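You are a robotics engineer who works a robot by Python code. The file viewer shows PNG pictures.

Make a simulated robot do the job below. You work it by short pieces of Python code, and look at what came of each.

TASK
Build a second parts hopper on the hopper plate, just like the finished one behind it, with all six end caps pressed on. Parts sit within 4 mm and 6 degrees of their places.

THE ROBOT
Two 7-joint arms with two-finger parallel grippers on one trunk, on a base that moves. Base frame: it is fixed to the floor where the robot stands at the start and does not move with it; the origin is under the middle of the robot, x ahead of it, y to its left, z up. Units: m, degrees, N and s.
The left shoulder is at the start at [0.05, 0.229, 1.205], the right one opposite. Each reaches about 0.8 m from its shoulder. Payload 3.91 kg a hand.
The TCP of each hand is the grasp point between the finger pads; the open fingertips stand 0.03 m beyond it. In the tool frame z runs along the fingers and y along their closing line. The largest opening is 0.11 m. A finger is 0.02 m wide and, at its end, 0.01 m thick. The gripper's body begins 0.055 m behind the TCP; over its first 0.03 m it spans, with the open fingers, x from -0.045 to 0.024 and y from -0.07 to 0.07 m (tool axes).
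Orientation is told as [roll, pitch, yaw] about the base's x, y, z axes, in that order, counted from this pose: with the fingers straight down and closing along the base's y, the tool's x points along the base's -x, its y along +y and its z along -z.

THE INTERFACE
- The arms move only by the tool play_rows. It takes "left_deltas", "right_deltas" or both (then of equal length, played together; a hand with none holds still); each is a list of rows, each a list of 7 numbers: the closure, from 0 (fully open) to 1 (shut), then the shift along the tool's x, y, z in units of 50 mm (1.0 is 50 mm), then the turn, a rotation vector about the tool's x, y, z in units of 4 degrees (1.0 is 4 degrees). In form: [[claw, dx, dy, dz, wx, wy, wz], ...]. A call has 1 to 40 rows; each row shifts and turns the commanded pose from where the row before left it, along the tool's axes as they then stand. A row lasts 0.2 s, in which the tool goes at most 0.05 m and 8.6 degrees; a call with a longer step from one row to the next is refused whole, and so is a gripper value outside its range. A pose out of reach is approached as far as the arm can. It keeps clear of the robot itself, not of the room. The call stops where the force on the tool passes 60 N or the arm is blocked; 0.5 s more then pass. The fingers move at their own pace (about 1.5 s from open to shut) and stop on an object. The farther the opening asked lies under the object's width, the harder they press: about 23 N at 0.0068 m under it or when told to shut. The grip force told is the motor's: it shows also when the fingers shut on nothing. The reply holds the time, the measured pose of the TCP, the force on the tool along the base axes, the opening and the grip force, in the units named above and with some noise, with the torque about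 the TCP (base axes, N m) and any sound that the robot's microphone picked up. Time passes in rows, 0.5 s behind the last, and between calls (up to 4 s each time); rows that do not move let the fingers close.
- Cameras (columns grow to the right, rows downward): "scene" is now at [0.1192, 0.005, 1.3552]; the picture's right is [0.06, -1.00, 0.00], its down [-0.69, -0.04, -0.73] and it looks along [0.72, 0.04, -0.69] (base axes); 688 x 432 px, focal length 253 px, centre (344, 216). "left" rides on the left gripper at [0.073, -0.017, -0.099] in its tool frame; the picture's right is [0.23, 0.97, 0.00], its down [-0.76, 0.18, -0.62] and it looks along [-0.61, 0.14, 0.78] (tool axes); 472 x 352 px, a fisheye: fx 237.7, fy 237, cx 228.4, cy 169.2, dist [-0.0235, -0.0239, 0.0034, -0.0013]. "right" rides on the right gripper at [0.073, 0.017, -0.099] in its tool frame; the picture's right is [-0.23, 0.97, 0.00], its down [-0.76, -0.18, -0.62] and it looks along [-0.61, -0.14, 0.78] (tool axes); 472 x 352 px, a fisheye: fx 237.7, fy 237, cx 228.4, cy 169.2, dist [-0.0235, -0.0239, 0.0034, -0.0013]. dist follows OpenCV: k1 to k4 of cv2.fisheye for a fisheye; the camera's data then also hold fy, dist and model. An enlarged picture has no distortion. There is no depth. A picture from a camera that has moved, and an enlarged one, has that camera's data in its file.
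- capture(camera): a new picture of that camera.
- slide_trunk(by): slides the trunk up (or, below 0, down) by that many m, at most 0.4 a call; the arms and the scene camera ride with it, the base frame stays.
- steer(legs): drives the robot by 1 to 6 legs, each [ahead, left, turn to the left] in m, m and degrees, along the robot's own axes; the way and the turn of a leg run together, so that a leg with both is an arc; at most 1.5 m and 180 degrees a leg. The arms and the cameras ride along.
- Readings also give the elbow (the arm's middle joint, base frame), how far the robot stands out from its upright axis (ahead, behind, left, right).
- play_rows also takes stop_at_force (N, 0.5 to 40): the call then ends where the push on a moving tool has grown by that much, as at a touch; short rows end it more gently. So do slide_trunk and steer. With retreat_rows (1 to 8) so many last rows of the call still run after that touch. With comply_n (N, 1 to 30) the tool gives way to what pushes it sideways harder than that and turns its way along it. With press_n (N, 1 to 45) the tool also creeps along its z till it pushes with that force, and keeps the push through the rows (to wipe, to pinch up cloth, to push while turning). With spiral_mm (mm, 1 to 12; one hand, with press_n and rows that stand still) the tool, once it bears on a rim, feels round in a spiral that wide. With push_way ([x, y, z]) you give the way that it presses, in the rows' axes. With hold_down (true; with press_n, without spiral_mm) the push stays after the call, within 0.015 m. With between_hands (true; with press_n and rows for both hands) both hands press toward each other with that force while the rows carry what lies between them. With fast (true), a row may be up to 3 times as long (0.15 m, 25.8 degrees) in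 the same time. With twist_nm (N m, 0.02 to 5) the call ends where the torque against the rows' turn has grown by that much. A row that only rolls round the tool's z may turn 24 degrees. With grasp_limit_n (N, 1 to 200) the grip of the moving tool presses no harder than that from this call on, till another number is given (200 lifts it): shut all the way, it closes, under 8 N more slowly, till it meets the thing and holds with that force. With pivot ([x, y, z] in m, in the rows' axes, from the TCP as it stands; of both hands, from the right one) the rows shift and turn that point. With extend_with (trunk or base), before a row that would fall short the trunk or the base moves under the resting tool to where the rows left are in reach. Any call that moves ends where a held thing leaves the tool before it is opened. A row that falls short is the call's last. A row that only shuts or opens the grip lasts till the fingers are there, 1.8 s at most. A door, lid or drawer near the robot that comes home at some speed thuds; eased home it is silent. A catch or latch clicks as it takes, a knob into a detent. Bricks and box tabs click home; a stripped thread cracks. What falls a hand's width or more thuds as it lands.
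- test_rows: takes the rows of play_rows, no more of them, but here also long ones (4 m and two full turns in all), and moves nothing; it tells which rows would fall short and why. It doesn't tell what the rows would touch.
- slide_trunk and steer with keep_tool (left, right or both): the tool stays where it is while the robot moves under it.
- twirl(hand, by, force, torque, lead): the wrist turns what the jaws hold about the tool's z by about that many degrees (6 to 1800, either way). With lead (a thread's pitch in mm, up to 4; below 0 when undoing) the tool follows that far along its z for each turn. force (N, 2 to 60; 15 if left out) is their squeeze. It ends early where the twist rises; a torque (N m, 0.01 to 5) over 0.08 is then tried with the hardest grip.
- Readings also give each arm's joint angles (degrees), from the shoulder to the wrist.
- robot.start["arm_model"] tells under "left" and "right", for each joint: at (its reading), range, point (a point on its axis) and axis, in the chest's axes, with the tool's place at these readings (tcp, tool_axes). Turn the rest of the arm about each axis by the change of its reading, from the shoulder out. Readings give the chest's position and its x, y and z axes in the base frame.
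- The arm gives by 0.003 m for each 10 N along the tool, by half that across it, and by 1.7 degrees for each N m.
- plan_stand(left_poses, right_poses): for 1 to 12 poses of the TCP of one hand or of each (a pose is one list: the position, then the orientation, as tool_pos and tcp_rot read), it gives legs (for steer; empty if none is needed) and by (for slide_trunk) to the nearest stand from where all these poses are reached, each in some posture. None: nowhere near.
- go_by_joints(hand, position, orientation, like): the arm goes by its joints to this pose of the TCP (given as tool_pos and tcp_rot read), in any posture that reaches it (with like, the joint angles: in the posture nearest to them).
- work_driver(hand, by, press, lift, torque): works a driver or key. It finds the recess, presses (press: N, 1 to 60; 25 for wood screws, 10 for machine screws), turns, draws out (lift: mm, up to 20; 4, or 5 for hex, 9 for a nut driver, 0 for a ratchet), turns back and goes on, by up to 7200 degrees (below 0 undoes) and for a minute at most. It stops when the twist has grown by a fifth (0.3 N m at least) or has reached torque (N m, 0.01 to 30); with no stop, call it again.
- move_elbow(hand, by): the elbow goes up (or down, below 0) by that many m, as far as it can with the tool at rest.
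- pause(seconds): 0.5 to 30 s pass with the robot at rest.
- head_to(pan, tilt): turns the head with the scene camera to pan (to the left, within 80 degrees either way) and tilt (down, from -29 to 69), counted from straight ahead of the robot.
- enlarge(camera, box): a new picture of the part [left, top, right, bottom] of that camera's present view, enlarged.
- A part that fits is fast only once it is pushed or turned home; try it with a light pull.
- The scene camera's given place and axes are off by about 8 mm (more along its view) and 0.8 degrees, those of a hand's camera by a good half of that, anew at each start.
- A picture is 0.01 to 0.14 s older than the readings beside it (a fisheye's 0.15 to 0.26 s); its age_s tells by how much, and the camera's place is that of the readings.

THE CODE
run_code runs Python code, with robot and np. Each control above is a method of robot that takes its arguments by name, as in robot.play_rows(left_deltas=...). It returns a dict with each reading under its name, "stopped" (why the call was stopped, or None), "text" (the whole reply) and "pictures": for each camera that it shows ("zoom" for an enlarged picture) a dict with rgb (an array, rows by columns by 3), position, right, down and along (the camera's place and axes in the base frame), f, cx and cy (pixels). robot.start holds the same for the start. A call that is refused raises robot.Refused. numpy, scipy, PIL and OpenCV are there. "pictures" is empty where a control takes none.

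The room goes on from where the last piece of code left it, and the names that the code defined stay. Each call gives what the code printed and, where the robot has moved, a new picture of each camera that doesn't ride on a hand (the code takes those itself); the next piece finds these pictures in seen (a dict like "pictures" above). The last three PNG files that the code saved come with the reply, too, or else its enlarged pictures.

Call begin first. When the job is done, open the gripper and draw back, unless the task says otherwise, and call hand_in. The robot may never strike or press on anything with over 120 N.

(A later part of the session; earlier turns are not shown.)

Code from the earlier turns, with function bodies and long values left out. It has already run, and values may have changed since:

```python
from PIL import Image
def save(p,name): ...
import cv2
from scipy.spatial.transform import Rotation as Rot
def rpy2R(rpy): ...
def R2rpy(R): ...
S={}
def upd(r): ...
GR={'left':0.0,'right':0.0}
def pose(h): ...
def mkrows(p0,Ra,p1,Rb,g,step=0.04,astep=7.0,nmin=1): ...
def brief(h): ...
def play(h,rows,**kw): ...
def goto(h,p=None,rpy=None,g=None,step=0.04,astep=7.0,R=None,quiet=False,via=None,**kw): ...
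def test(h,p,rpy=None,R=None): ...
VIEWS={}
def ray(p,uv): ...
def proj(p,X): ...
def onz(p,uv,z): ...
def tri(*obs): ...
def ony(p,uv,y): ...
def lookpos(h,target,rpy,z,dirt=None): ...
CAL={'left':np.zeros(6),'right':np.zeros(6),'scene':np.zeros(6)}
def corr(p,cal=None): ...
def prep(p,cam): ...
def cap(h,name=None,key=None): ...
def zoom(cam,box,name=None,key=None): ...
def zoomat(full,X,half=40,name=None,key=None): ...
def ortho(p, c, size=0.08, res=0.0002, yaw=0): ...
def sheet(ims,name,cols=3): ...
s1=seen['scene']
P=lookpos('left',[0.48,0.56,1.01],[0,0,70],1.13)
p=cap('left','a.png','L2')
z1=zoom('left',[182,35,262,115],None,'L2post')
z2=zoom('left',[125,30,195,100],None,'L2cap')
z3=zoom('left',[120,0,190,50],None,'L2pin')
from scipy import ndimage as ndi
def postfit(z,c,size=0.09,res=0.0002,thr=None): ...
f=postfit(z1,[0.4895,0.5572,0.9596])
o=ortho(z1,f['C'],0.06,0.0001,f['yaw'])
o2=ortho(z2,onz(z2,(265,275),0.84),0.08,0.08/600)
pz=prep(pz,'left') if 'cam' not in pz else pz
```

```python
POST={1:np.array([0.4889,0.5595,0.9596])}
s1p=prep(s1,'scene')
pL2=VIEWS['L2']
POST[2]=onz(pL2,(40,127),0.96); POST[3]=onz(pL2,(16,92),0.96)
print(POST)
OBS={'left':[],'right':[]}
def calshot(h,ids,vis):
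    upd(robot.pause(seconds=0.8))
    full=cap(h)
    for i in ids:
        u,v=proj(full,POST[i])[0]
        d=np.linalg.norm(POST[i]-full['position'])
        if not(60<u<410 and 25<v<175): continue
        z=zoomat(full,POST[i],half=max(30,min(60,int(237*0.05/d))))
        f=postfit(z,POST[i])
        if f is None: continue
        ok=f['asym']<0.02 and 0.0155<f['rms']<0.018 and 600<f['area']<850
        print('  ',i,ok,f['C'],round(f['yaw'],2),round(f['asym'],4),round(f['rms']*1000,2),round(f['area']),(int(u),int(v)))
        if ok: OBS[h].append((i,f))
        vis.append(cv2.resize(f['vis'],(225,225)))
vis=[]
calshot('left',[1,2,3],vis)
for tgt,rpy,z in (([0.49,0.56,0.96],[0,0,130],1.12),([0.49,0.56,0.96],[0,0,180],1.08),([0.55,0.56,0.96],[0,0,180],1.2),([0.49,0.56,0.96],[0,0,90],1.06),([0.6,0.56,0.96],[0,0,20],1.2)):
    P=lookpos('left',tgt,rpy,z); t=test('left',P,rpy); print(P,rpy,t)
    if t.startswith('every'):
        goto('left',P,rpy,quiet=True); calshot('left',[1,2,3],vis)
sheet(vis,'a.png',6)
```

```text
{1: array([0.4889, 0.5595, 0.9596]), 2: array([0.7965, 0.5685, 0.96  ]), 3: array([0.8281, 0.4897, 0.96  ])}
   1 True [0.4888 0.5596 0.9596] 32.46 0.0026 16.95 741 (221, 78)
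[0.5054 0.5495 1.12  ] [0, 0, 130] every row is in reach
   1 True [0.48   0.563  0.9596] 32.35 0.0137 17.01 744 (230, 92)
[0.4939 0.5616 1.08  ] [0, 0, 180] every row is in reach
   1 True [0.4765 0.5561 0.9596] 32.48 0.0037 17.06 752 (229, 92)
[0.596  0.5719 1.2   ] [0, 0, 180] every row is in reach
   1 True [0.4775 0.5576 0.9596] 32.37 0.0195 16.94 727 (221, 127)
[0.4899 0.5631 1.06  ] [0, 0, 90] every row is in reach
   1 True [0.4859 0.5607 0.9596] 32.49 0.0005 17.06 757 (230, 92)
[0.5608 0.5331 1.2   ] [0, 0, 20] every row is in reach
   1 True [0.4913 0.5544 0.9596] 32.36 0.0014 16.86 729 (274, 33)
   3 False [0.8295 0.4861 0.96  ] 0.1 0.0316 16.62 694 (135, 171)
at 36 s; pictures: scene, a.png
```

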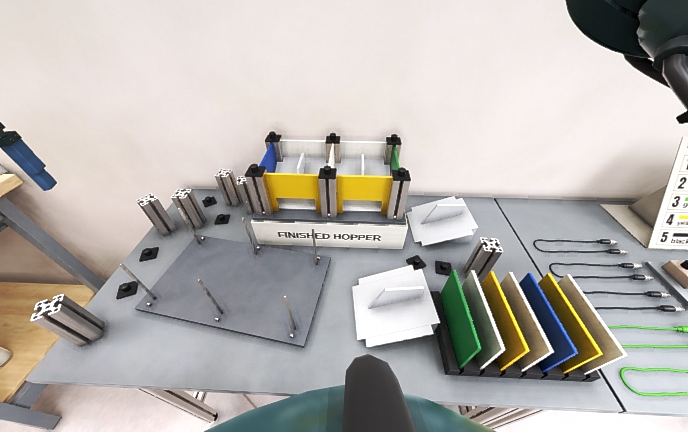

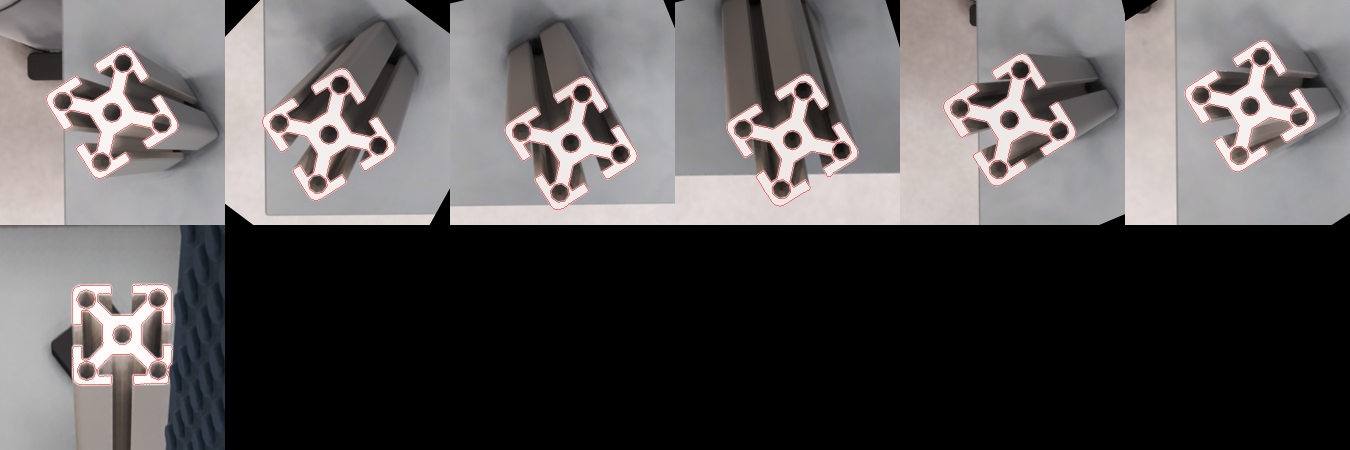

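```python
from scipy.optimize import least_squares
def Rz(a):
    a=np.radians(a); return np.array([[np.cos(a),-np.sin(a),0],[np.sin(a),np.cos(a),0],[0,0,1]])
def seg(a,b,n,pol=0,m=0.12):
    a=np.array(a,float);b=np.array(b,float); t=np.linspace(m,1-m,n)[:,None]
    return np.c_[a+t*(b-a),np.tile((b-a)/np.linalg.norm(b-a),(n,1)),np.full(n,pol)]
def circ(c,r,n,pol=0,a0=0,a1=360):
    a=np.radians(a0+(np.arange(n)+.5)/n*(a1-a0))
    return np.c_[c[0]+r*np.cos(a),c[1]+r*np.sin(a),np.full(n,c[2]),-np.sin(a),np.cos(a),np.zeros(n),np.full(n,pol)]
def xf(E,R,t):
    return np.c_[E[:,:3]@R.T+t,E[:,3:6]@R.T,E[:,6]]
# pol=+1: brighter on the left of the tangent (seen from above)
def posttop():
    L=[circ([0,0,0],.0033,12,-1)]
    q=[seg([.02,.004,0],[.02,.016,0],6,1),seg([.02,-.016,0],[.02,-.004,0],6,1),seg([.0082,-.004,0],[.0082,.004,0],4,1),
       seg([.0082,.004,0],[.0136,.0094,0],3,1),seg([.0136,-.0094,0],[.0082,-.004,0],3,1),
       seg([.016,.004,0],[.02,.004,0],2,1,.3),seg([.02,-.004,0],[.016,-.004,0],2,1,.3),circ([.01425,.01425,0],.0033,10,-1)]
    q=np.vstack(q)
    return np.vstack(L+[xf(q,Rz(90*k),np.zeros(3)) for k in range(4)])
PT=posttop()
def gray(p):
    if 'g' not in p: p['g']=ndi.gaussian_filter(p['rgb'].astype(np.float32),(0.8,0.8,0))
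    return p['g']
def findedges(p,E,rng,ming=2.0):
    g=gray(p); uv=proj(p,E[:,:3]); t=proj(p,E[:,:3]+1e-4*E[:,3:6])-uv; t/=np.linalg.norm(t,axis=1)[:,None]
    nrm=np.c_[t[:,1],-t[:,0]]
    s=np.arange(-rng-1,rng+1.01,0.5)
    acc=0
    for k in (-1.5,0,1.5):
        Q=uv[:,None]+s[None,:,None]*nrm[:,None]+k*t[:,None]
        acc=acc+cv2.remap(g,Q[...,0].astype(np.float32),Q[...,1].astype(np.float32),cv2.INTER_LINEAR,borderMode=cv2.BORDER_REPLICATE)/3
    d=(acc[:,2:]-acc[:,:-2]); s=s[1:-1]
    pol=E[:,6][:,None]
    sc=np.where(pol==0,np.sqrt((d**2).mean(2)),pol*d.mean(2))
    scw=sc*np.exp(-0.5*(s/(rng*1.0))**2)
    j=np.clip(scw.argmax(1),1,len(s)-2); i=np.arange(len(E))
    a,b,c=sc[i,j-1],sc[i,j],sc[i,j+1]
    off=s[j]+0.5*np.clip(0.5*(a-c)/np.minimum(a-2*b+c,-1e-6),-1,1)
    H,W=g.shape[:2]
    ok=(b>ming)&(b>=a-0.3)&(b>=c-0.3)&(uv[:,0]>3)&(uv[:,0]<W-4)&(uv[:,1]>3)&(uv[:,1]<H-4)
    return uv+off[:,None]*nrm,nrm,ok
def edgefit(pics,model,x0,rngs=(12,6,3,2),scale=None,ming=2.0,prior=None):
    x=np.array(x0,float)
    for rng in rngs:
        M=[findedges(p,model(x,k),rng,ming) for k,p in enumerate(pics)]
        def res(x):
            r=[((proj(p,model(x,k)[:,:3])-m[0])*m[1]).sum(1)[m[2]] for k,(p,m) in enumerate(zip(pics,M))]
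            if prior is not None: r.append(prior(x))
            return np.concatenate(r)
        s=least_squares(res,x,loss='cauchy',f_scale=max(0.6,rng/4),x_scale='jac'); x=s.x
    r=s.fun; ntot=sum(len(m[2]) for m in M)
    return x,dict(inl=round(float((abs(r)<1.2).sum()/ntot),2),med=round(float(np.median(abs(r))),2))
def overlay(p,E,col=(255,0,0),im=None):
    im=p['rgb'].copy() if im is None else im
    for u,v in proj(p,E[:,:3]):
        if abs(u)<3000 and abs(v)<3000: cv2.circle(im,(int(round(u*8)),int(round(v*8))),9,col,-1,cv2.LINE_AA,3)
    return im
def postmodel(x,k=0): return xf(PT,Rz(x[3]),x[:3])
def postfit2(z,c,yaw=None):
    f=postfit(z,c)
    x,q=edgefit([z],postmodel,list(f['C'])+[f['yaw'] if yaw is None else yaw],rngs=(8,4,2,2),ming=8)
    return x,q
for i,f in OBS['left']:
    print(postfit2(f['pic'],POST[1]))
vis=[]
for tgt,rpy,z,dirt in (([0.49,0.56,0.96],[0,-30,20],1.07,[-0.4,0.1,0.9]),([0.49,0.56,0.96],[30,0,60],1.08,[-0.4,0.1,0.9]),([0.49,0.56,0.96],[-30,0,90],1.08,[-0.4,0.1,0.9]),([0.49,0.56,0.96],[0,25,90],1.08,[-0.4,0.1,0.9]),([0.49,0.56,0.96],[0,-30,100],1.08,[-0.3,0.1,0.9]),([0.49,0.56,0.96],[0,0,100],1.03,[-0.5,0.12,0.86]),([0.49,0.56,0.96],[0,0,100],1.25,[-0.3,0.4,0.86]),([0.49,0.56,0.96],[0,0,100],1.15,[-0.3,-0.35,0.86]),([0.49,0.56,0.96],[0,0,160],1.15,[-0.1,0.0,0.9])):
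    P=lookpos('left',tgt,rpy,z,dirt); t=test('left',P,rpy); print(P,rpy,t)
    if t.startswith('every'):
        goto('left',P,rpy,quiet=True); calshot('left',[1],vis)
sheet(vis,'a.png',6)
```

```text
(array([ 0.4887,  0.5588,  0.9622, 32.4901]), {'inl': 0.88, 'med': 0.22})
(array([ 0.4813,  0.5621,  0.9632, 32.3175]), {'inl': 0.84, 'med': 0.22})
(array([ 0.4779,  0.5564,  0.9627, 32.393 ]), {'inl': 0.83, 'med': 0.18})
(array([ 0.4787,  0.5576,  0.9611, 32.3921]), {'inl': 0.72, 'med': 0.22})
(array([ 0.4863,  0.5596,  0.9625, 32.4463]), {'inl': 0.92, 'med': 0.19})
(array([ 0.4914,  0.5541,  0.9611, 32.4316]), {'inl': 0.87, 'med': 0.17})
[0.3938 0.5138 1.07  ] [0, -30, 20] every row is in reach
   1 True [0.5041 0.5595 0.9596] 32.4 0.0032 17.59 794 (231, 110)
[0.5425 0.4891 1.08  ] [30, 0, 60] every row is in reach
   1 False [0.4814 0.5706 0.9596] 44.6 0.3992 19.99 1098 (231, 110)
[0.4309 0.5297 1.08  ] [-30, 0, 90] every row is in reach
   1 True [0.4925 0.5621 0.9596] 32.36 0.0028 17.21 770 (231, 111)
[0.4974 0.5887 1.08  ] [0, 25, 90] every row is in reach
   1 True [0.4854 0.5568 0.9596] 32.57 0.0013 16.86 736 (230, 110)
[0.5133 0.4848 1.08  ] [0, -30, 100] every row is in reach
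   1 False [0.4717 0.5791 0.9596] 14.07 0.3976 22.32 1229 (237, 89)
[0.5009 0.5363 1.03  ] [0, 0, 100] every row is in reach
   1 True [0.4835 0.5621 0.9596] 32.55 0.0007 17.28 780 (228, 137)
[0.6623 0.5267 1.25  ] [0, 0, 100] every row is in reach
   1 False [0.4745 0.5696 0.9596] -0.9 0.4694 35.01 4042 (308, 112)
[0.3623 0.5092 1.15  ] [0, 0, 100] every row is in reach
   1 True [0.486  0.561  0.9596] 32.42 0.0033 17.07 749 (123, 74)
[0.4458 0.558  1.15  ] [0, 0, 160] every row is in reach
   1 True [0.4788 0.5585 0.9596] 32.54 0.0021 17.05 749 (221, 37)
at 61 s; pictures: scene, a.png
```

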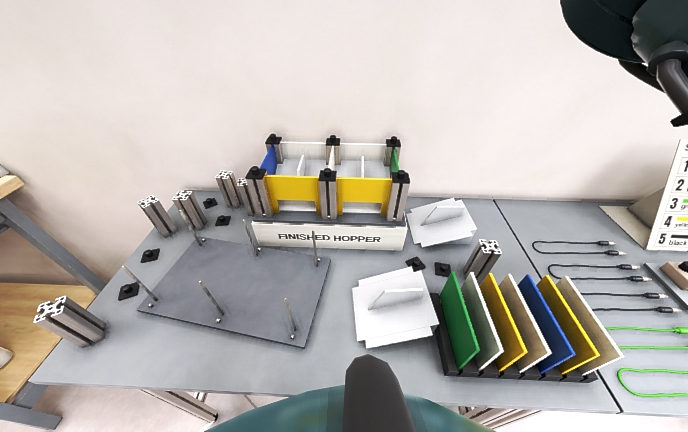

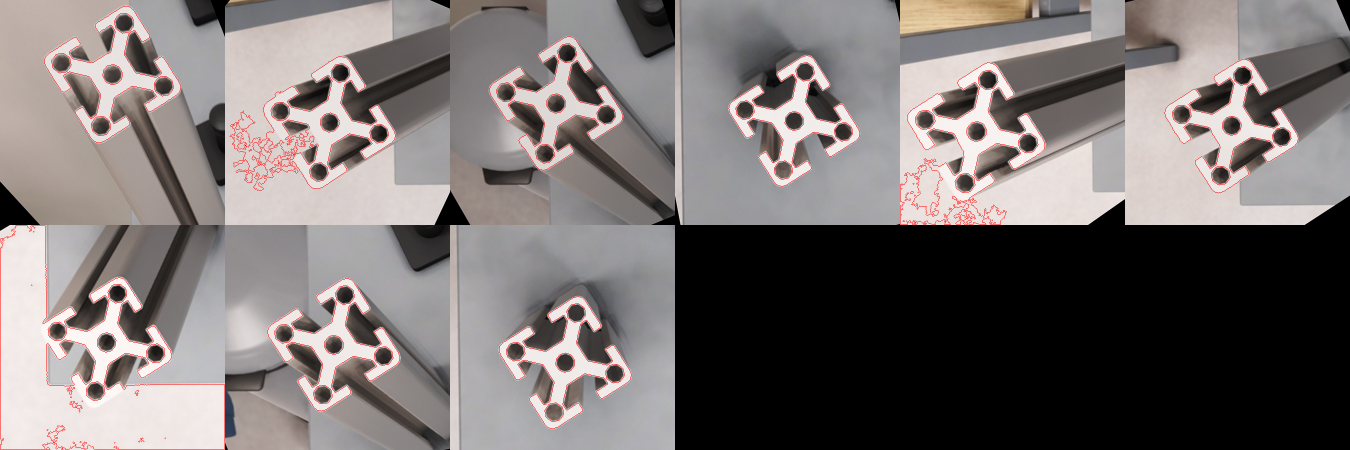

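```python
H4=np.array([[.014,.014,0],[-.014,.014,0],[-.014,-.014,0],[.014,-.014,0],[0,0,0]])
def mkobs(h):
    out=[]
    for i,f in OBS[h]:
        x,q=edgefit([f['pic']],postmodel,list(f['C'])+[f['yaw']],rngs=(8,4,2,2),ming=8)
        out.append((i,f['pic'],proj(f['pic'],H4@Rz(x[3]).T+x[:3]),x))
    return out
def calib(h,ob):
    ids=sorted(set(o[0] for o in ob))
    x0=np.r_[CAL[h],np.concatenate([[o[3] for o in ob if o[0]==i][0] for i in ids])]
    def res(x):
        r=[]
        for i,p,uv,_ in ob:
            k=6+4*ids.index(i); q=corr(p,x[:6]); X=H4@Rz(x[k+3]).T+x[k:k+3]
            e=(proj(q,X)-uv)*np.linalg.norm(X[4]-q['position'])/p['f']*1000
            r.append(e[4]); r.append(3*(e[:4]-e[4]).ravel())
        r.append(x[:3]/0.02); r.append(x[3:6]/0.04)
        return np.concatenate(r)
    s=least_squares(res,x0,x_scale='jac')
    print('cal mm',s.x[:3]*1000,'deg',np.degrees(s.x[3:6]),'posts',s.x[6:])
    print(s.fun[:-6].reshape(-1,10)[:,:2].T, np.abs(s.fun[:-6].reshape(-1,10)[:,2:]).mean())
    print('sd',np.sqrt(np.diag(np.linalg.inv(s.jac.T@s.jac)))*0.3*1000)
    return s.x
obL=mkobs('left'); xL=calib('left',obL)
```

```text
cal mm [  1.7959   0.6801 -10.1394] deg [-0.0427  0.4433 -0.0812] posts [ 0.4842  0.5541  0.9707 32.7387]
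[[ 0.2446  1.0176  0.1862 -0.0208 -0.0491  0.5101  0.5327 -0.1839 -0.5913 -0.6769 -1.2257  0.1314]
 [ 0.3266 -1.962  -0.126   1.4197  0.6344 -0.2042 -0.4312  0.6941 -0.7835  0.0476 -0.1227  0.2538]] 0.12217824949219713
sd [ 0.3364  0.4101  0.3276  1.1011  1.1645  1.1415  0.1025  0.1067  0.3663 78.0111]
at 61 s; pictures: none, as the robot has not moved
```

```python
for (i,p,uv,x) in obL:
    P,R=p['tcp']; M=np.array([p['right0'],p['down0'],p['along0']]).T
    print(R.T@(p['position0']-P), Rot.from_matrix(R.T@M).as_euler('xyz',degrees=True))
CAL['left']=xL[:6]; POST[1]=xL[6:9]
for k in range(5):
    upd(robot.pause(seconds=0.7)); full=cap('left'); z=zoomat(full,POST[1],40)
    x,q=edgefit([z],postmodel,list(POST[1])+[32.6],rngs=(12,6,3,2),ming=8)
    print(S['left_tool_pos'],S['left_tcp_rot'],full['position0'],z['position0'],x,q,S['chest position'])
```

```text
[ 0.0735 -0.018  -0.098 ] [-38.504   -0.1152  76.7791]
[ 0.0719 -0.0166 -0.1005] [-38.6034   0.0142  77.0146]
[ 0.0738 -0.0179 -0.0999] [-38.6173  -0.0559  76.9442]
[ 0.0737 -0.0171 -0.0982] [-38.5354   0.0194  76.9542]
[ 0.0746 -0.018  -0.1002] [-38.4803   0.1774  76.8328]
[ 0.0724 -0.0187 -0.0984] [-38.5651   0.0913  76.8901]
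[ 0.0722 -0.0178 -0.099 ] [-38.5405  -0.1748  76.8302]
[ 0.0729 -0.0176 -0.0993] [-38.5468  -0.0079  76.8461]
[ 0.0735 -0.0172 -0.0975] [-38.4943   0.075   76.8449]
[ 0.0739 -0.0172 -0.0994] [-38.4789   0.0641  76.8714]
[ 0.0745 -0.0156 -0.1003] [-38.5521   0.0392  76.8822]
[ 0.0735 -0.0174 -0.1012] [-38.5825  -0.0318  76.7642]
[0.4459, 0.5566, 1.1484] [0.2, -0.3, 160.1] [0.5216 0.5481 1.2493] [0.5216 0.5481 1.2493] [ 0.4846  0.5541  0.972  32.8816] {'inl': 0.87, 'med': 0.21} [0.1682, 0.001, 1.2752]
[0.4459, 0.5566, 1.1484] [0.2, -0.3, 160.1] [0.5216 0.5481 1.2492] [0.5216 0.5481 1.2492] [ 0.4846  0.5541  0.9719 32.8599] {'inl': 0.89, 'med': 0.21} [0.1682, 0.001, 1.2752]
[0.446, 0.5566, 1.1484] [0.2, -0.3, 160.1] [0.5216 0.5481 1.2492] [0.5216 0.5481 1.2492] [ 0.4846  0.5541  0.9719 32.8789] {'inl': 0.88, 'med': 0.21} [0.1682, 0.001, 1.2752]
[0.446, 0.5566, 1.1484] [0.2, -0.3, 160.1] [0.5216 0.5481 1.2492] [0.5216 0.5481 1.2492] [ 0.4846  0.5541  0.9719 32.8692] {'inl': 0.87, 'med': 0.2} [0.1682, 0.001, 1.2752]
[0.4459, 0.5566, 1.1484] [0.2, -0.3, 160.1] [0.5216 0.5481 1.2492] [0.5216 0.5481 1.2492] [ 0.4846  0.5541  0.9722 32.8325] {'inl': 0.87, 'med': 0.22} [0.1682, 0.001, 1.2752]
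at 64 s; pictures: scene, 135_zoom.png, 138_zoom.png, 141_zoom.png
```

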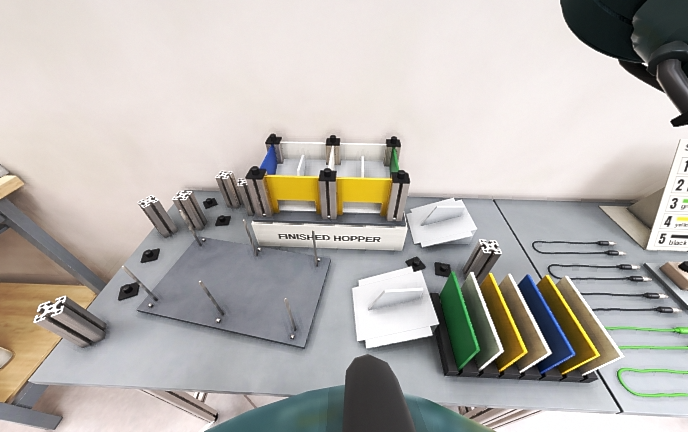

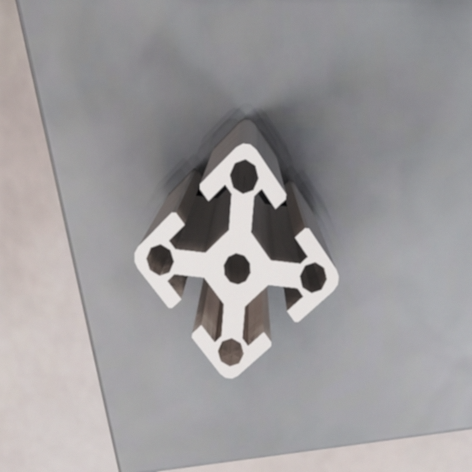

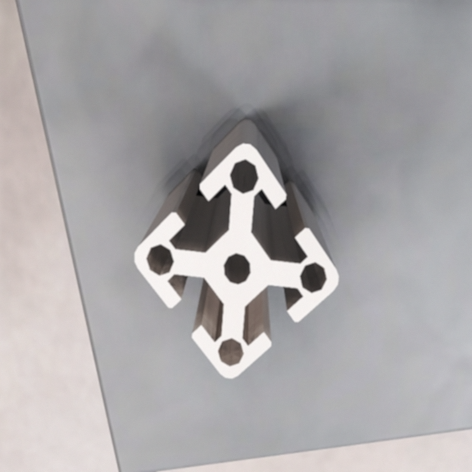

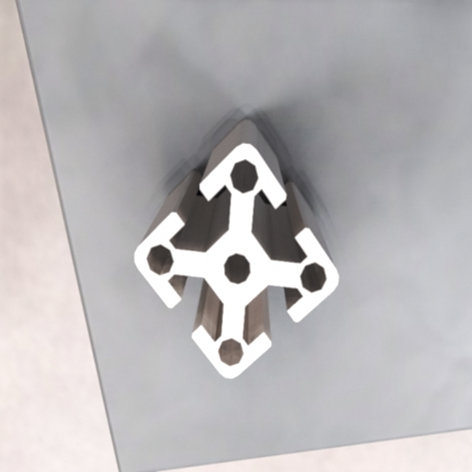

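```python
def fromtcp(p,w=1.0):
    P,R=p['tcp']; q=dict(p); h=p['cam']
    M=np.array([p['right0'],p['down0'],p['along0']]).T
    q['position0']=(1-w)*p['position0']+w*(P+R@np.array([0.0733,-0.0173,-0.0993]))
    M2=R@Rot.from_euler('xyz',[-38.54,0.01,76.87],degrees=True).as_matrix()
    M=M@Rot.from_rotvec(w*Rot.from_matrix(M.T@M2).as_rotvec()).as_matrix()
    q['right0'],q['down0'],q['along0']=M.T
    return q
for w in (1,0.5,-0.5):
    print(w); calib('left',[(i,fromtcp(p,w),uv,x) for i,p,uv,x in obL])
```

```text
1
cal mm [ 1.6929 -0.9472 -8.9286] deg [-0.2235  0.3661 -0.0147] posts [ 0.4843  0.5545  0.9694 32.6478]
[[-0.6395  1.0406 -0.7615  0.166   0.3705 -0.2144  0.0195  0.1789 -0.1336 -0.2369  0.4918 -0.3732]
 [-0.3617  0.474  -0.423  -0.1528 -0.2709  0.3918 -0.0655  1.5752 -0.9817 -0.1319 -0.3369  0.2082]] 0.1262903264572524
sd [ 0.3367  0.4108  0.3274  1.099   1.1701  1.1514  0.1026  0.1067  0.3674 78.6743]
0.5
cal mm [ 1.7422 -0.1357 -9.5321] deg [-0.1332  0.4053 -0.0478] posts [ 0.4843  0.5543  0.97   32.6934]
[[-0.1964  1.0295 -0.2869  0.0714  0.1613  0.1447  0.2763 -0.0014 -0.3642 -0.4565 -0.3672 -0.1207]
 [-0.018  -0.7438 -0.2758  0.6337  0.1802  0.0931 -0.2506  1.1347 -0.88   -0.0428 -0.2316  0.2277]] 0.08612450455371841
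sd [ 0.3366  0.4105  0.3275  1.1001  1.1674  1.1464  0.1025  0.1067  0.3669 78.3426]
-0.5
cal mm [  1.8542   1.5    -10.7506] deg [ 0.048   0.4802 -0.1149] posts [ 0.4842  0.5538  0.9714 32.7836]
[[ 0.6833  1.0048  0.6578 -0.1105 -0.2607  0.8817  0.7885 -0.3687 -0.8149 -0.898  -2.0835  0.3833]
 [ 0.6723 -3.1805  0.0266  2.2051  1.0918 -0.5002 -0.6076  0.2535 -0.6919  0.1392 -0.01    0.2866]] 0.1999908988850878
sd [ 0.3363  0.4097  0.3277  1.102   1.1616  1.1365  0.1024  0.1068  0.3658 77.6799]
at 64 s; pictures: none, as the robot has not moved
```

```python
MOUNT={'left':(np.array([0.0733,-0.0173,-0.0993]),Rot.from_euler('xyz',[-38.54,0.01,76.87],degrees=True).as_matrix()),
       'right':(np.array([0.0733,0.0173,-0.0993]),Rot.from_euler('xyz',[-38.54,-0.01,103.13],degrees=True).as_matrix())}
print(MOUNT['right'][1].T)
def prep(p,cam):
    p=dict(p); p['cam']=cam
    M=np.array([p['right'],p['down'],p['along']]).T
    U,_,Vt=np.linalg.svd(M); M=U@Vt; pos=np.array(p['position'],float)
    if cam in('left','right'):
        P,R=pose(cam); t,Mm=MOUNT[cam]
        pos2=P+R@t; M2=R@Mm
        if np.linalg.norm(pos2-pos)>0.005: print('WARN stale pose',pos2-pos)
        pos=(pos+pos2)/2; M=M@Rot.from_rotvec(0.5*Rot.from_matrix(M.T@M2).as_rotvec()).as_matrix()
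        Rt=M@Mm.T; p['tcp']=(pos-Rt@t,Rt)
    p['position0']=pos; p['right0'],p['down0'],p['along0']=M.T
    return corr(p)
obL=[(i,fromtcp(p,0.5),uv,x) for i,p,uv,x in obL]
xL=calib('left',obL); CAL['left']=xL[:6]; POST[1]=xL[6:9]
PV=[]
for tgt,rpy,z in (([0.6,0.45,0.9],[0,0,170],1.14),([0.6,0.4,0.9],[0,0,80],1.14)):
    P=lookpos('left',tgt,rpy,z); t=test('left',P,rpy); print(P,rpy,t)
    if t.startswith('every'):
        goto('left',P,rpy,quiet=True); upd(robot.pause(seconds=0.8)); full=cap('left'); 
        z=zoomat(full,[0.57,0.462,0.92],50); PV.append((full,z))
sheet([a['rgb'] for b in PV for a in b],'a.png',2)
```

```text
[[-0.2272  0.9739  0.0002]
 [-0.7617 -0.1776 -0.6231]
 [-0.6067 -0.1417  0.7822]]
cal mm [ 1.7422 -0.1357 -9.5321] deg [-0.1332  0.4053 -0.0478] posts [ 0.4843  0.5543  0.97   32.6934]
[[-0.1964  1.0295 -0.2869  0.0714  0.1613  0.1447  0.2763 -0.0014 -0.3642 -0.4565 -0.3672 -0.1207]
 [-0.018  -0.7438 -0.2758  0.6337  0.1802  0.0931 -0.2506  1.1347 -0.88   -0.0428 -0.2316  0.2277]] 0.08612450455371841
sd [ 0.3366  0.4105  0.3275  1.1001  1.1674  1.1464  0.1025  0.1067  0.3669 78.3426]
[0.6474 0.4537 1.14  ] [0, 0, 170] every row is in reach
[0.6037 0.3526 1.14  ] [0, 0, 80] every row is in reach
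at 70 s; pictures: scene, a.png
```

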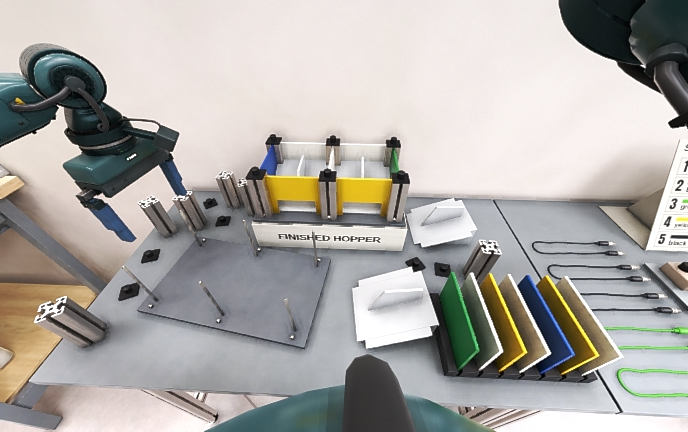

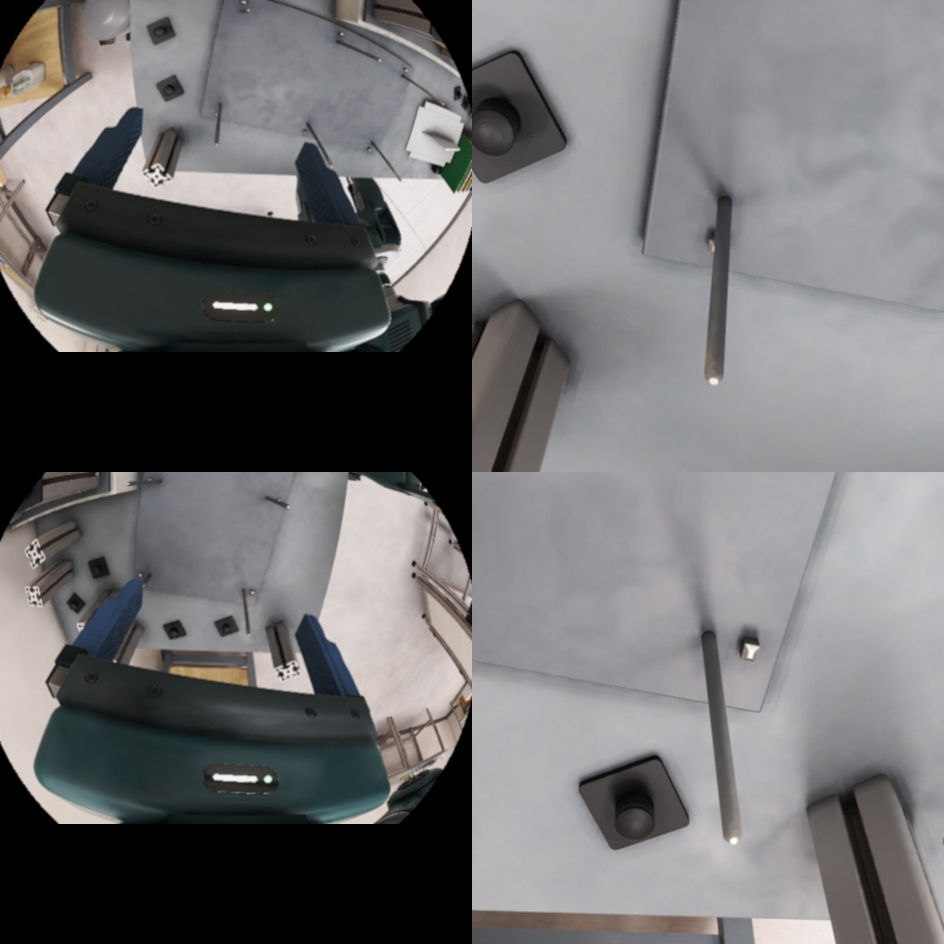

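```python
za,zb=PV[0][1],PV[1][1]
def blob(z,uv,r=14):
    g=z['rgb'].astype(float).mean(2); u,v=int(round(uv[0])),int(round(uv[1]))
    u0,v0=max(u-r,0),max(v-r,0); w=g[v0:v+r+1,u0:u+r+1]
    if w.size<20: return None,0
    sm=ndi.gaussian_filter(w,1.0); pk=np.unravel_index(sm.argmax(),sm.shape)
    t=sm.max()-0.3*(sm.max()-np.median(w)); lab,_=ndi.label(sm>t); m=lab==lab[pk]
    ww=(sm-t)*m; ii,jj=np.indices(w.shape)
    return np.array([(ww*jj).sum()/ww.sum()+u0,(ww*ii).sum()/ww.sum()+v0]),m.sum()
ta,_=blob(za,(713-472,380)); tb,_=blob(zb,(734-472,840-472))
print('tip',tri((za,ta),(zb,tb)))
print('corner',tri((za,(645-472,255)),(zb,(761-472,711-472))))
print('base',tri((za,(725-472,202)),(zb,(709-472,637-472))))
print('capknob',tri((za,(491-472,131)),(zb,(634-472,821-472))))
print('capcorner',tri((za,(565-472,145)),(zb,(656-472,757-472))))
fa=PV[0][0]
for uv in ((245,6),(379,59),(332,163),(400,178),(446,103)): print(onz(fa,uv,0.988))
```

```text
tip (array([0.5644, 0.4595, 0.9941]), [0.0, 0.0])
corner (array([0.5393, 0.4921, 0.8599]), [0.0001, 0.0001])
base (array([0.5645, 0.4595, 0.8599]), [0.0001, 0.0001])
capknob (array([0.5894, 0.5499, 0.8635]), [0.0003, 0.0003])
capcorner (array([0.5808, 0.5241, 0.85  ]), [0.0004, 0.0004])
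[0.7382 0.4381 0.988 ]
[0.7094 0.2629 0.988 ]
[0.5415 0.2884 0.988 ]
[0.5185 0.1233 0.988 ]
[0.6869 0.0793 0.988 ]
at 70 s; pictures: none, as the robot has not moved
```

```python
PIN={'FL':[0.5644,0.4595,0.994],'FM':[0.5415,0.2884,0.994],'FR':[0.5185,0.120,0.994],'BL':[0.7382,0.4381,0.994],'BM':[0.711,0.2629,0.994],'BR':[0.689,0.092,0.994]}
PIN={k:np.array(v) for k,v in PIN.items()}
TIPOBS={k:[] for k in PIN}
def clearview(h,u,v):
    if h=='right': u=2*228.4-u
    if v<15 or u<50 or u>420 or np.hypot(u-236,v-176)>215: return False
    if GR[h]==0:
        if u<150 and v>95+max(0,(120-u))*0.6: return False
        if u>285 and v>135: return False
    return v<185
def pinshot(h,vis):
    upd(robot.pause(seconds=0.8)); full=cap(h)
    for k in PIN:
        u,v=proj(full,PIN[k])[0]
        if not clearview(h,u,v): continue
        z=zoomat(full,PIN[k],32); uv=proj(z,PIN[k])[0]
        b,n=blob(z,uv,45)
        im=z['rgb'].copy(); cv2.circle(im,(int(b[0]),int(b[1])),12,(255,0,0),1); cv2.putText(im,k,(10,40),0,1.4,(255,0,0),2)
        vis.append(cv2.resize(im,(236,236))); TIPOBS[k].append((z,b)); print('  ',k,onz(z,b,0.994),n)
vis=[]
for tgt,rpy,z in (([0.64,0.36,0.99],[0,0,80],1.2),([0.62,0.36,0.99],[0,0,170],1.2),([0.6,0.2,0.99],[0,0,170],1.2),([0.6,0.2,0.99],[0,0,80],1.2),([0.62,0.2,0.99],[0,0,-10],1.2),([0.64,0.36,0.99],[0,0,-10],1.2)):
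    P=lookpos('left',tgt,rpy,z); t=test('left',P,rpy); print(P,rpy,t)
    if t.startswith('every'):
        goto('left',P,rpy,quiet=True); pinshot('left',vis)
sheet(vis,'a.png',6)
for k in PIN:
    if len(TIPOBS[k])>1: print(k,tri(*TIPOBS[k]))
```

```text
[0.643  0.3234 1.2   ] [0, 0, 80] every row is in reach
   FL [0.5658 0.4595 0.994 ] 49
   FM [0.541  0.2906 0.994 ] 49
   BL [0.7345 0.4346 0.994 ] 59
   BM [0.7098 0.2659 0.994 ] 81
[0.6566 0.363  1.2   ] [0, 0, 170] every row is in reach
   FL [0.5648 0.4606 0.994 ] 67
   FM [0.5401 0.2915 0.994 ] 61
   BM [0.7091 0.2668 0.994 ] 59
   BR [0.6844 0.0978 0.994 ] 12
[0.6366 0.203  1.2   ] [0, 0, 170] every row is in reach
   FL [0.5648 0.461  0.994 ] 28
   FM [0.5398 0.292  0.994 ] 70
   FR [0.5148 0.123  0.994 ] 45
   BM [0.7087 0.2671 0.994 ] 79
   BR [0.6835 0.0979 0.994 ] 49
[0.603  0.1634 1.2   ] [0, 0, 80] every row is in reach
   FM [0.5417 0.2911 0.994 ] 50
   FR [0.517  0.1223 0.994 ] 53
   BM [0.7103 0.2664 0.994 ] 53
   BR [0.6857 0.0976 0.994 ] 71
[0.5834 0.197  1.2   ] [0, 0, -10] every row is in reach
   FL [0.5654 0.4607 0.994 ] 14
   FM [0.541  0.2919 0.994 ] 65
   FR [0.5163 0.123  0.994 ] 74
   BM [0.7154 0.2598 0.994 ] 717
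   BR [0.6847 0.0982 0.994 ] 15
[0.6034 0.357  1.2   ] [0, 0, -10] every row is in reach
   FL [0.5654 0.4602 0.994 ] 62
   FM [0.5406 0.2908 0.994 ] 72
   BL [0.7343 0.4353 0.994 ] 80
   BM [0.7181 0.2613 0.994 ] 629
FL (array([0.5654, 0.4601, 0.9945]), [0.0009, 0.0004, 0.0004, 0.0001, 0.0001])
FM (array([0.5409, 0.2912, 0.9947]), [0.0008, 0.0005, 0.0008, 0.001, 0.0004, 0.0004])
FR (array([0.5163, 0.1229, 0.9948]), [0.0009, 0.0011, 0.0003])
BL (array([0.7349, 0.4355, 0.9929]), [0.0002, 0.0002])
BM (array([0.7101, 0.2642, 0.9998]), [0.0019, 0.0042, 0.0021, 0.0018, 0.0058, 0.0038])
BR (array([0.6845, 0.0981, 0.9946]), [0.0002, 0.0009, 0.0012, 0.0003])
at 88 s; pictures: scene, a.png
```

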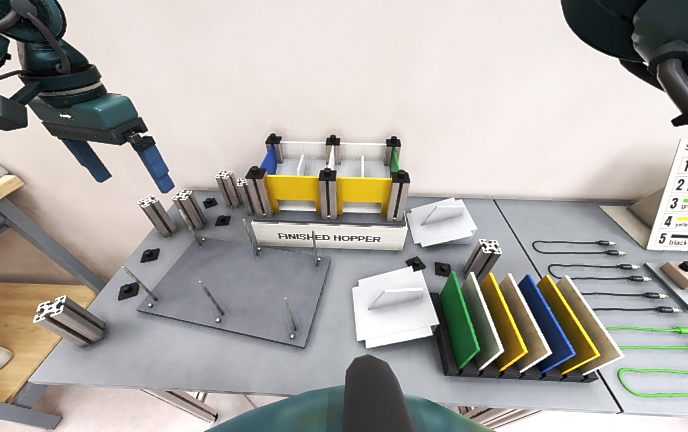

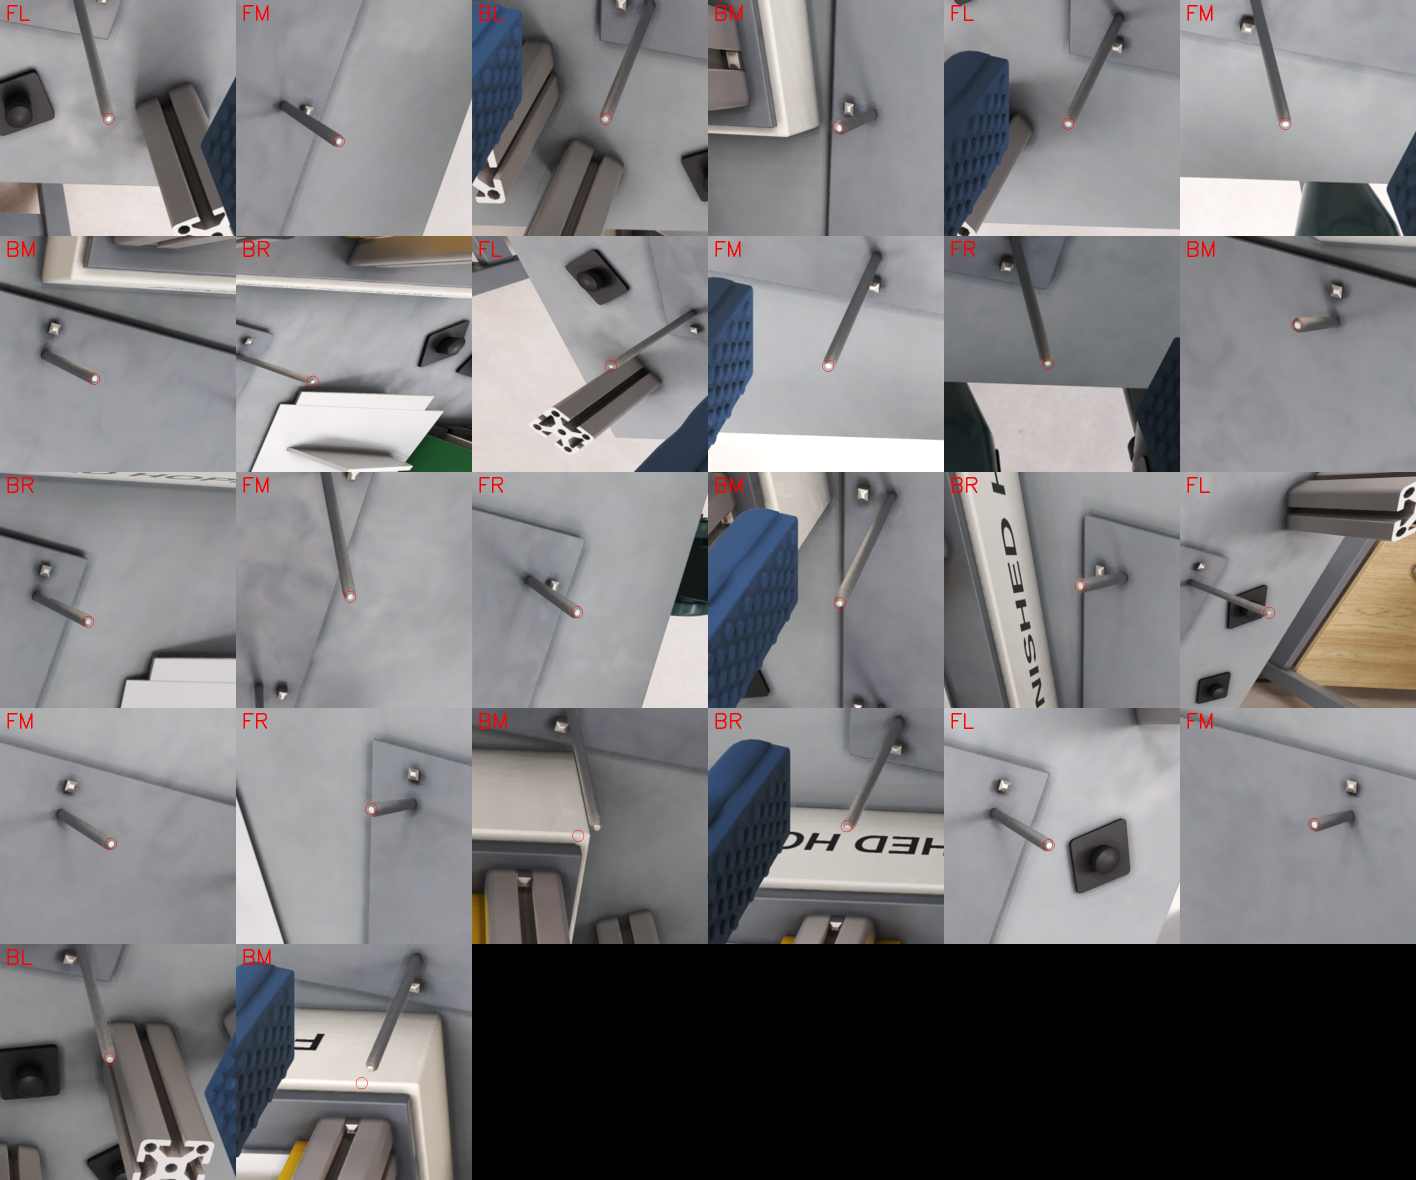

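```python
TIPOBS['BM']=TIPOBS['BM'][:4]
GI={'FL':(-.5,1),'FM':(-.5,0),'FR':(-.5,-1),'BL':(.5,1),'BM':(.5,0),'BR':(.5,-1)}
def gridpt(g,k): return np.array(g[:3])+Rz(g[3])@np.array([GI[k][0]*g[4],GI[k][1]*g[5],0])
def res(x):
    r=[]
    for i,p,uv,_ in obL:
        q=corr(p,x[:6]); X=H4@Rz(x[9]).T+x[6:9]
        e=(proj(q,X)-uv)*np.linalg.norm(X[4]-q['position'])/p['f']*1000
        r.append(e[4]); r.append(3*(e[:4]-e[4]).ravel())
    for k in PIN:
        for p,uv in TIPOBS[k]:
            q=corr(p,x[:6]); X=gridpt(x[10:],k); r.append(0.6*(proj(q,X)[0]-uv)*np.linalg.norm(X-q['position'])/p['f']*1000)
    return np.concatenate(r)
s=least_squares(res,np.r_[xL,0.625,0.279,0.994,-8.3,0.17,0.17],x_scale='jac')
print(s.x[:3]*1000,np.degrees(s.x[3:6]),s.x[6:10],s.x[10:]); print(s.fun[120:].std()/0.6)
CAL['left']=s.x[:6]; POST[1]=s.x[6:9]; GRID=s.x[10:]; PYAW=GRID[3]
for k in PIN: PIN[k]=gridpt(GRID,k); print(k,PIN[k])
P=[0.70,0.47,1.2]; print(test('left',P,[0,-20,0]))
goto('left',P,[0,-20,0]); upd(robot.pause(seconds=0.8)); full=cap('left',key='far1')
z=zoom('left',[110,0,340,190],key='far1z'); sheet([full['rgb'][::-1,::-1],z['rgb'][::-1,::-1]],'a.png')
```

```text
[ 1.6484 -0.2462 -9.5807] [-0.1749  0.4529 -0.0339] [ 0.4842  0.5543  0.9701 32.6991] [ 0.6249  0.2789  0.995  -8.3312  0.1702  0.1703]
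0.5622105964454764
FL [0.5654 0.4597 0.995 ]
FM [0.5408 0.2912 0.995 ]
FR [0.5161 0.1227 0.995 ]
BL [0.7338 0.4351 0.995 ]
BM [0.7091 0.2666 0.995 ]
BR [0.6845 0.0981 0.995 ]
every row is in reach
left t 89.1 p [0.6992, 0.4688, 1.1992] r [-0.2, -19.6, 0.0] F [-1.0, 1.1, -0.1] T [0.0, -0.02, -0.02] w 0.1101 gf 0.1 stop None
at 90 s; pictures: scene, a.png
```

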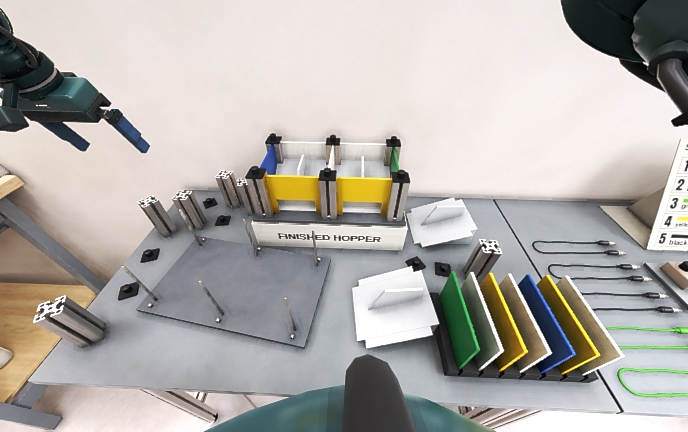

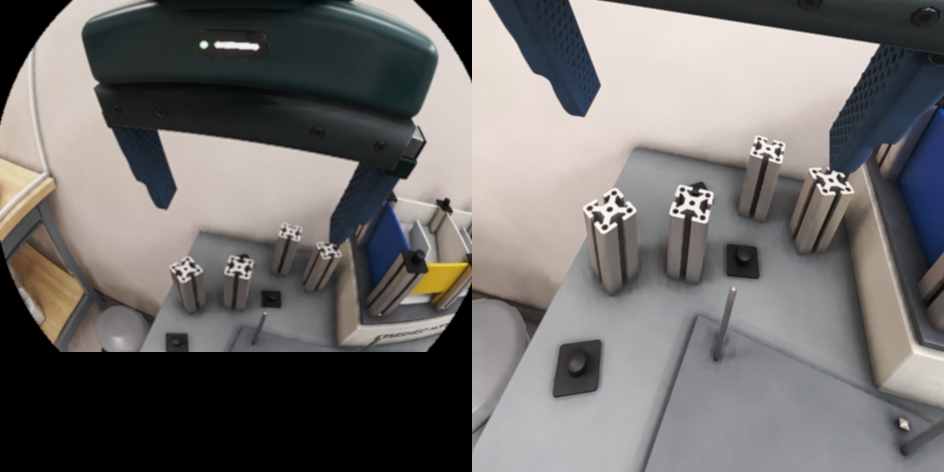

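```python
PYAWS={1:32.7}
def findpost(full,c,yaw=None,vis=None,zfix=0.97):
    d=np.linalg.norm(np.array(c)-full['position'])
    z=zoomat(full,c,half=max(30,min(70,int(237*0.045/d))))
    # template search in the rectified view
    res=0.0004; o=ortho(z,[c[0],c[1],zfix],0.08,res).astype(np.float32).mean(2)
    best=None
    for a in (np.arange(-45,45,3) if yaw is None else np.arange(yaw-4,yaw+4.1,2)):
        T=cv2.warpAffine(PTEMPL,cv2.getRotationMatrix2D((59.5,59.5),a,1),(120,120))
        Mk=cv2.warpAffine(PMASK,cv2.getRotationMatrix2D((59.5,59.5),a,1),(120,120))
        K=(T-Mk*T.sum()/Mk.sum()); sc=cv2.matchTemplate(o,K.astype(np.float32),cv2.TM_CCORR)
        i,j=np.unravel_index(sc.argmax(),sc.shape)
        if best is None or sc[i,j]>best[0]: best=(sc[i,j],a,i,j)
    _,a,i,j=best; C=np.array([c[0]-(i-40)*res,c[1]-(j-40)*res,zfix])
    x,q=edgefit([z],lambda x,k:postmodel([x[0],x[1],zfix,x[2]]),[C[0],C[1],a],rngs=(6,3,2),ming=8)
    x4,_=edgefit([z],postmodel,[x[0],x[1],zfix,x[2]],rngs=(2,2),ming=8)
    if vis is not None: vis.append(overlay(z,postmodel([x[0],x[1],zfix,x[2]])))
    return np.array([x[0],x[1],zfix]),x[2],q,x4
_o=ortho(obL[4][1],obL[4][3][:3],0.048,0.0004,obL[4][3][3]) if False else None
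_p=OBS['left'][4][1]['pic']; _x=obL[4][3]
_o=ortho(_p,_x[:3],0.048,0.0004,_x[3]).astype(np.float32).mean(2)
PMASK=np.zeros((120,120),np.float32); PMASK[9:111,9:111]=1
PTEMPL=((sum(np.rot90(_o,k) for k in range(4))/4>200)*PMASK).astype(np.float32)
z=VIEWS['far1z']; vis=[]
for i,uv in ((2,(611,210)),(3,(692,203)),(4,(768,150)),(5,(831,181))):
    c=onz(z,(471-(uv[0]-472),471-uv[1]),0.97)
    C,a,q,x4=findpost(full,c,vis=vis); POST[i]=C; PYAWS[i]=a; print(i,C,a,q,x4)
sheet(vis,'a.png',4)
m=prep(VIEWS['s1_model'],'scene') if 'cam' not in VIEWS['s1_model'] else VIEWS['s1_model']
F=lambda uv:(471-uv[0],351-uv[1])
print('model FL knob',tri((full,F((418,257))),(m,(98,165))))
print('model BL knob',tri((full,F((393,200))),(m,(150,71))))
print('model BM knob',tri((full,F((447,202))),(m,(323,75))))
for uv in ((308,170),(521,175),(498,78)): print(onz(m,uv,1.085))
```

```text
2 [0.7906 0.5662 0.97  ] -32.85457383037218 {'inl': 0.9, 'med': 0.17} [  0.7907   0.5663   0.9698 -32.8418]
3 [0.8209 0.4874 0.97  ] 0.6081160033188363 {'inl': 0.78, 'med': 0.22} [0.821  0.4874 0.97   0.5893]
4 [0.9282 0.4124 0.97  ] -6.610112304327425 {'inl': 0.85, 'med': 0.15} [ 0.9283  0.4124  0.9699 -6.6015]
5 [0.8968 0.3372 0.97  ] 20.242388668442242 {'inl': 0.83, 'med': 0.14} [ 0.8968  0.3372  0.9701 20.2369]
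model FL knob (array([0.7849, 0.2461, 1.0915]), [0.0061, 0.0061])
model BL knob (array([0.9319, 0.2406, 1.093 ]), [0.0147, 0.0147])
model BM knob (array([0.9575, 0.0749, 1.0902]), [0.0063, 0.0063])
[0.808  0.0743 1.085 ]
[ 0.8105 -0.1041  1.085 ]
[ 0.9859 -0.1     1.085 ]
at 90 s; pictures: a.png
```

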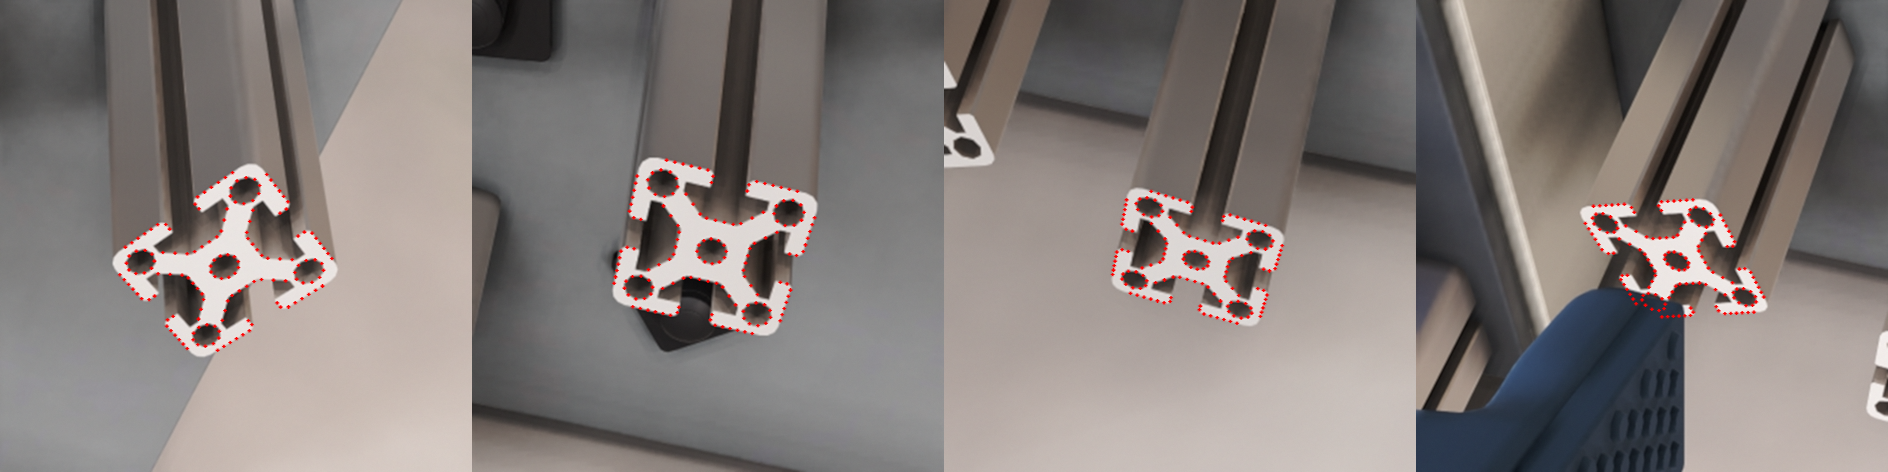

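```python
goto('left',[0.52,0.52,1.15],[0,0,60],quiet=True)
goto('left',[POST[1][0],POST[1][1],1.04],[0,0,122.7])
def camworld(full,C,yaw):
    # camera-relative position of post in tool axes
    P,R=full['tcp']; return R.T@(C-P)
for d in ([0,0,0],[0,0,0],[0.001,0,0],[0.001,0,0],[-0.002,0,0],[0,0.001,0],[0,-0.001,0],[0,0,0.002],[0,0,-0.002]):
    play('left',[[0]+[v/0.05 for v in d]+[0,0,0]]+[[0,0,0,0,0,0,0]]*2)
    full=cap('left'); C,a,q,x4=findpost(full,POST[1],32.7)
    print(d,S['left_tool_pos'],S['left_tcp_rot'],full['position0'],'post in tool',camworld(full,x4[:3],a)*1000,round(a,2),C)
save(full,'a.png')
```

```text
left t 94.4 p [0.4868, 0.554, 1.04] r [-0.2, -0.1, 122.9] F [0.0, -1.2, 0.0] T [-0.01, -0.03, 0.01] w 0.1101 gf 0.0 stop None
[0, 0, 0] [0.4866, 0.5537, 1.0401] [-0.4, -0.2, 122.6] [0.5397 0.5004 1.1387] post in tool [-0.2025  1.6305 69.4942] 32.71 [0.4847 0.5531 0.97  ]
[0, 0, 0] [0.4866, 0.5537, 1.0402] [-0.4, -0.2, 122.6] [0.5397 0.5004 1.1388] post in tool [-0.1568  1.6841 69.4634] 32.75 [0.4847 0.5531 0.97  ]
[0.001, 0, 0] [0.4855, 0.5532, 1.0389] [-0.4, -0.2, 122.6] [0.5399 0.5004 1.1386] post in tool [-1.0933  1.2249 69.5332] 32.74 [0.4847 0.5542 0.97  ]
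[0.001, 0, 0] [0.4871, 0.5519, 1.0401] [-0.4, -0.2, 122.6] [0.5407 0.4986 1.1397] post in tool [-2.4837  1.4952 69.8409] 32.67 [0.4845 0.5535 0.97  ]
[-0.002, 0, 0] [0.4843, 0.5548, 1.0401] [-0.4, -0.2, 122.6] [0.539  0.5015 1.1394] post in tool [-0.1075  1.2148 69.6545] 32.73 [0.4841 0.5546 0.97  ]
[0, 0.001, 0] [0.4844, 0.5549, 1.0401] [-0.4, -0.2, 122.6] [0.5379 0.5015 1.1388] post in tool [ 0.0458  1.0839 69.5979] 32.71 [0.4835 0.5542 0.97  ]
[0, -0.001, 0] [0.4843, 0.5538, 1.0387] [-0.4, -0.2, 122.6] [0.5379 0.5011 1.138 ] post in tool [-0.0167  1.1427 69.8627] 32.73 [0.4837 0.5536 0.97  ]
[0, 0, 0.002] [0.4852, 0.5539, 1.037] [-0.4, -0.2, 122.6] [0.5398 0.5008 1.1364] post in tool [ 0.0698  1.1022 67.4549] 32.78 [0.4854 0.5536 0.97  ]
[0, 0, -0.002] [0.4855, 0.5543, 1.0392] [-0.4, -0.2, 122.6] [0.5391 0.5007 1.1387] post in tool [-0.0746  1.2017 69.5603] 32.72 [0.4844 0.5535 0.97  ]
at 101 s; pictures: scene, a.png
```

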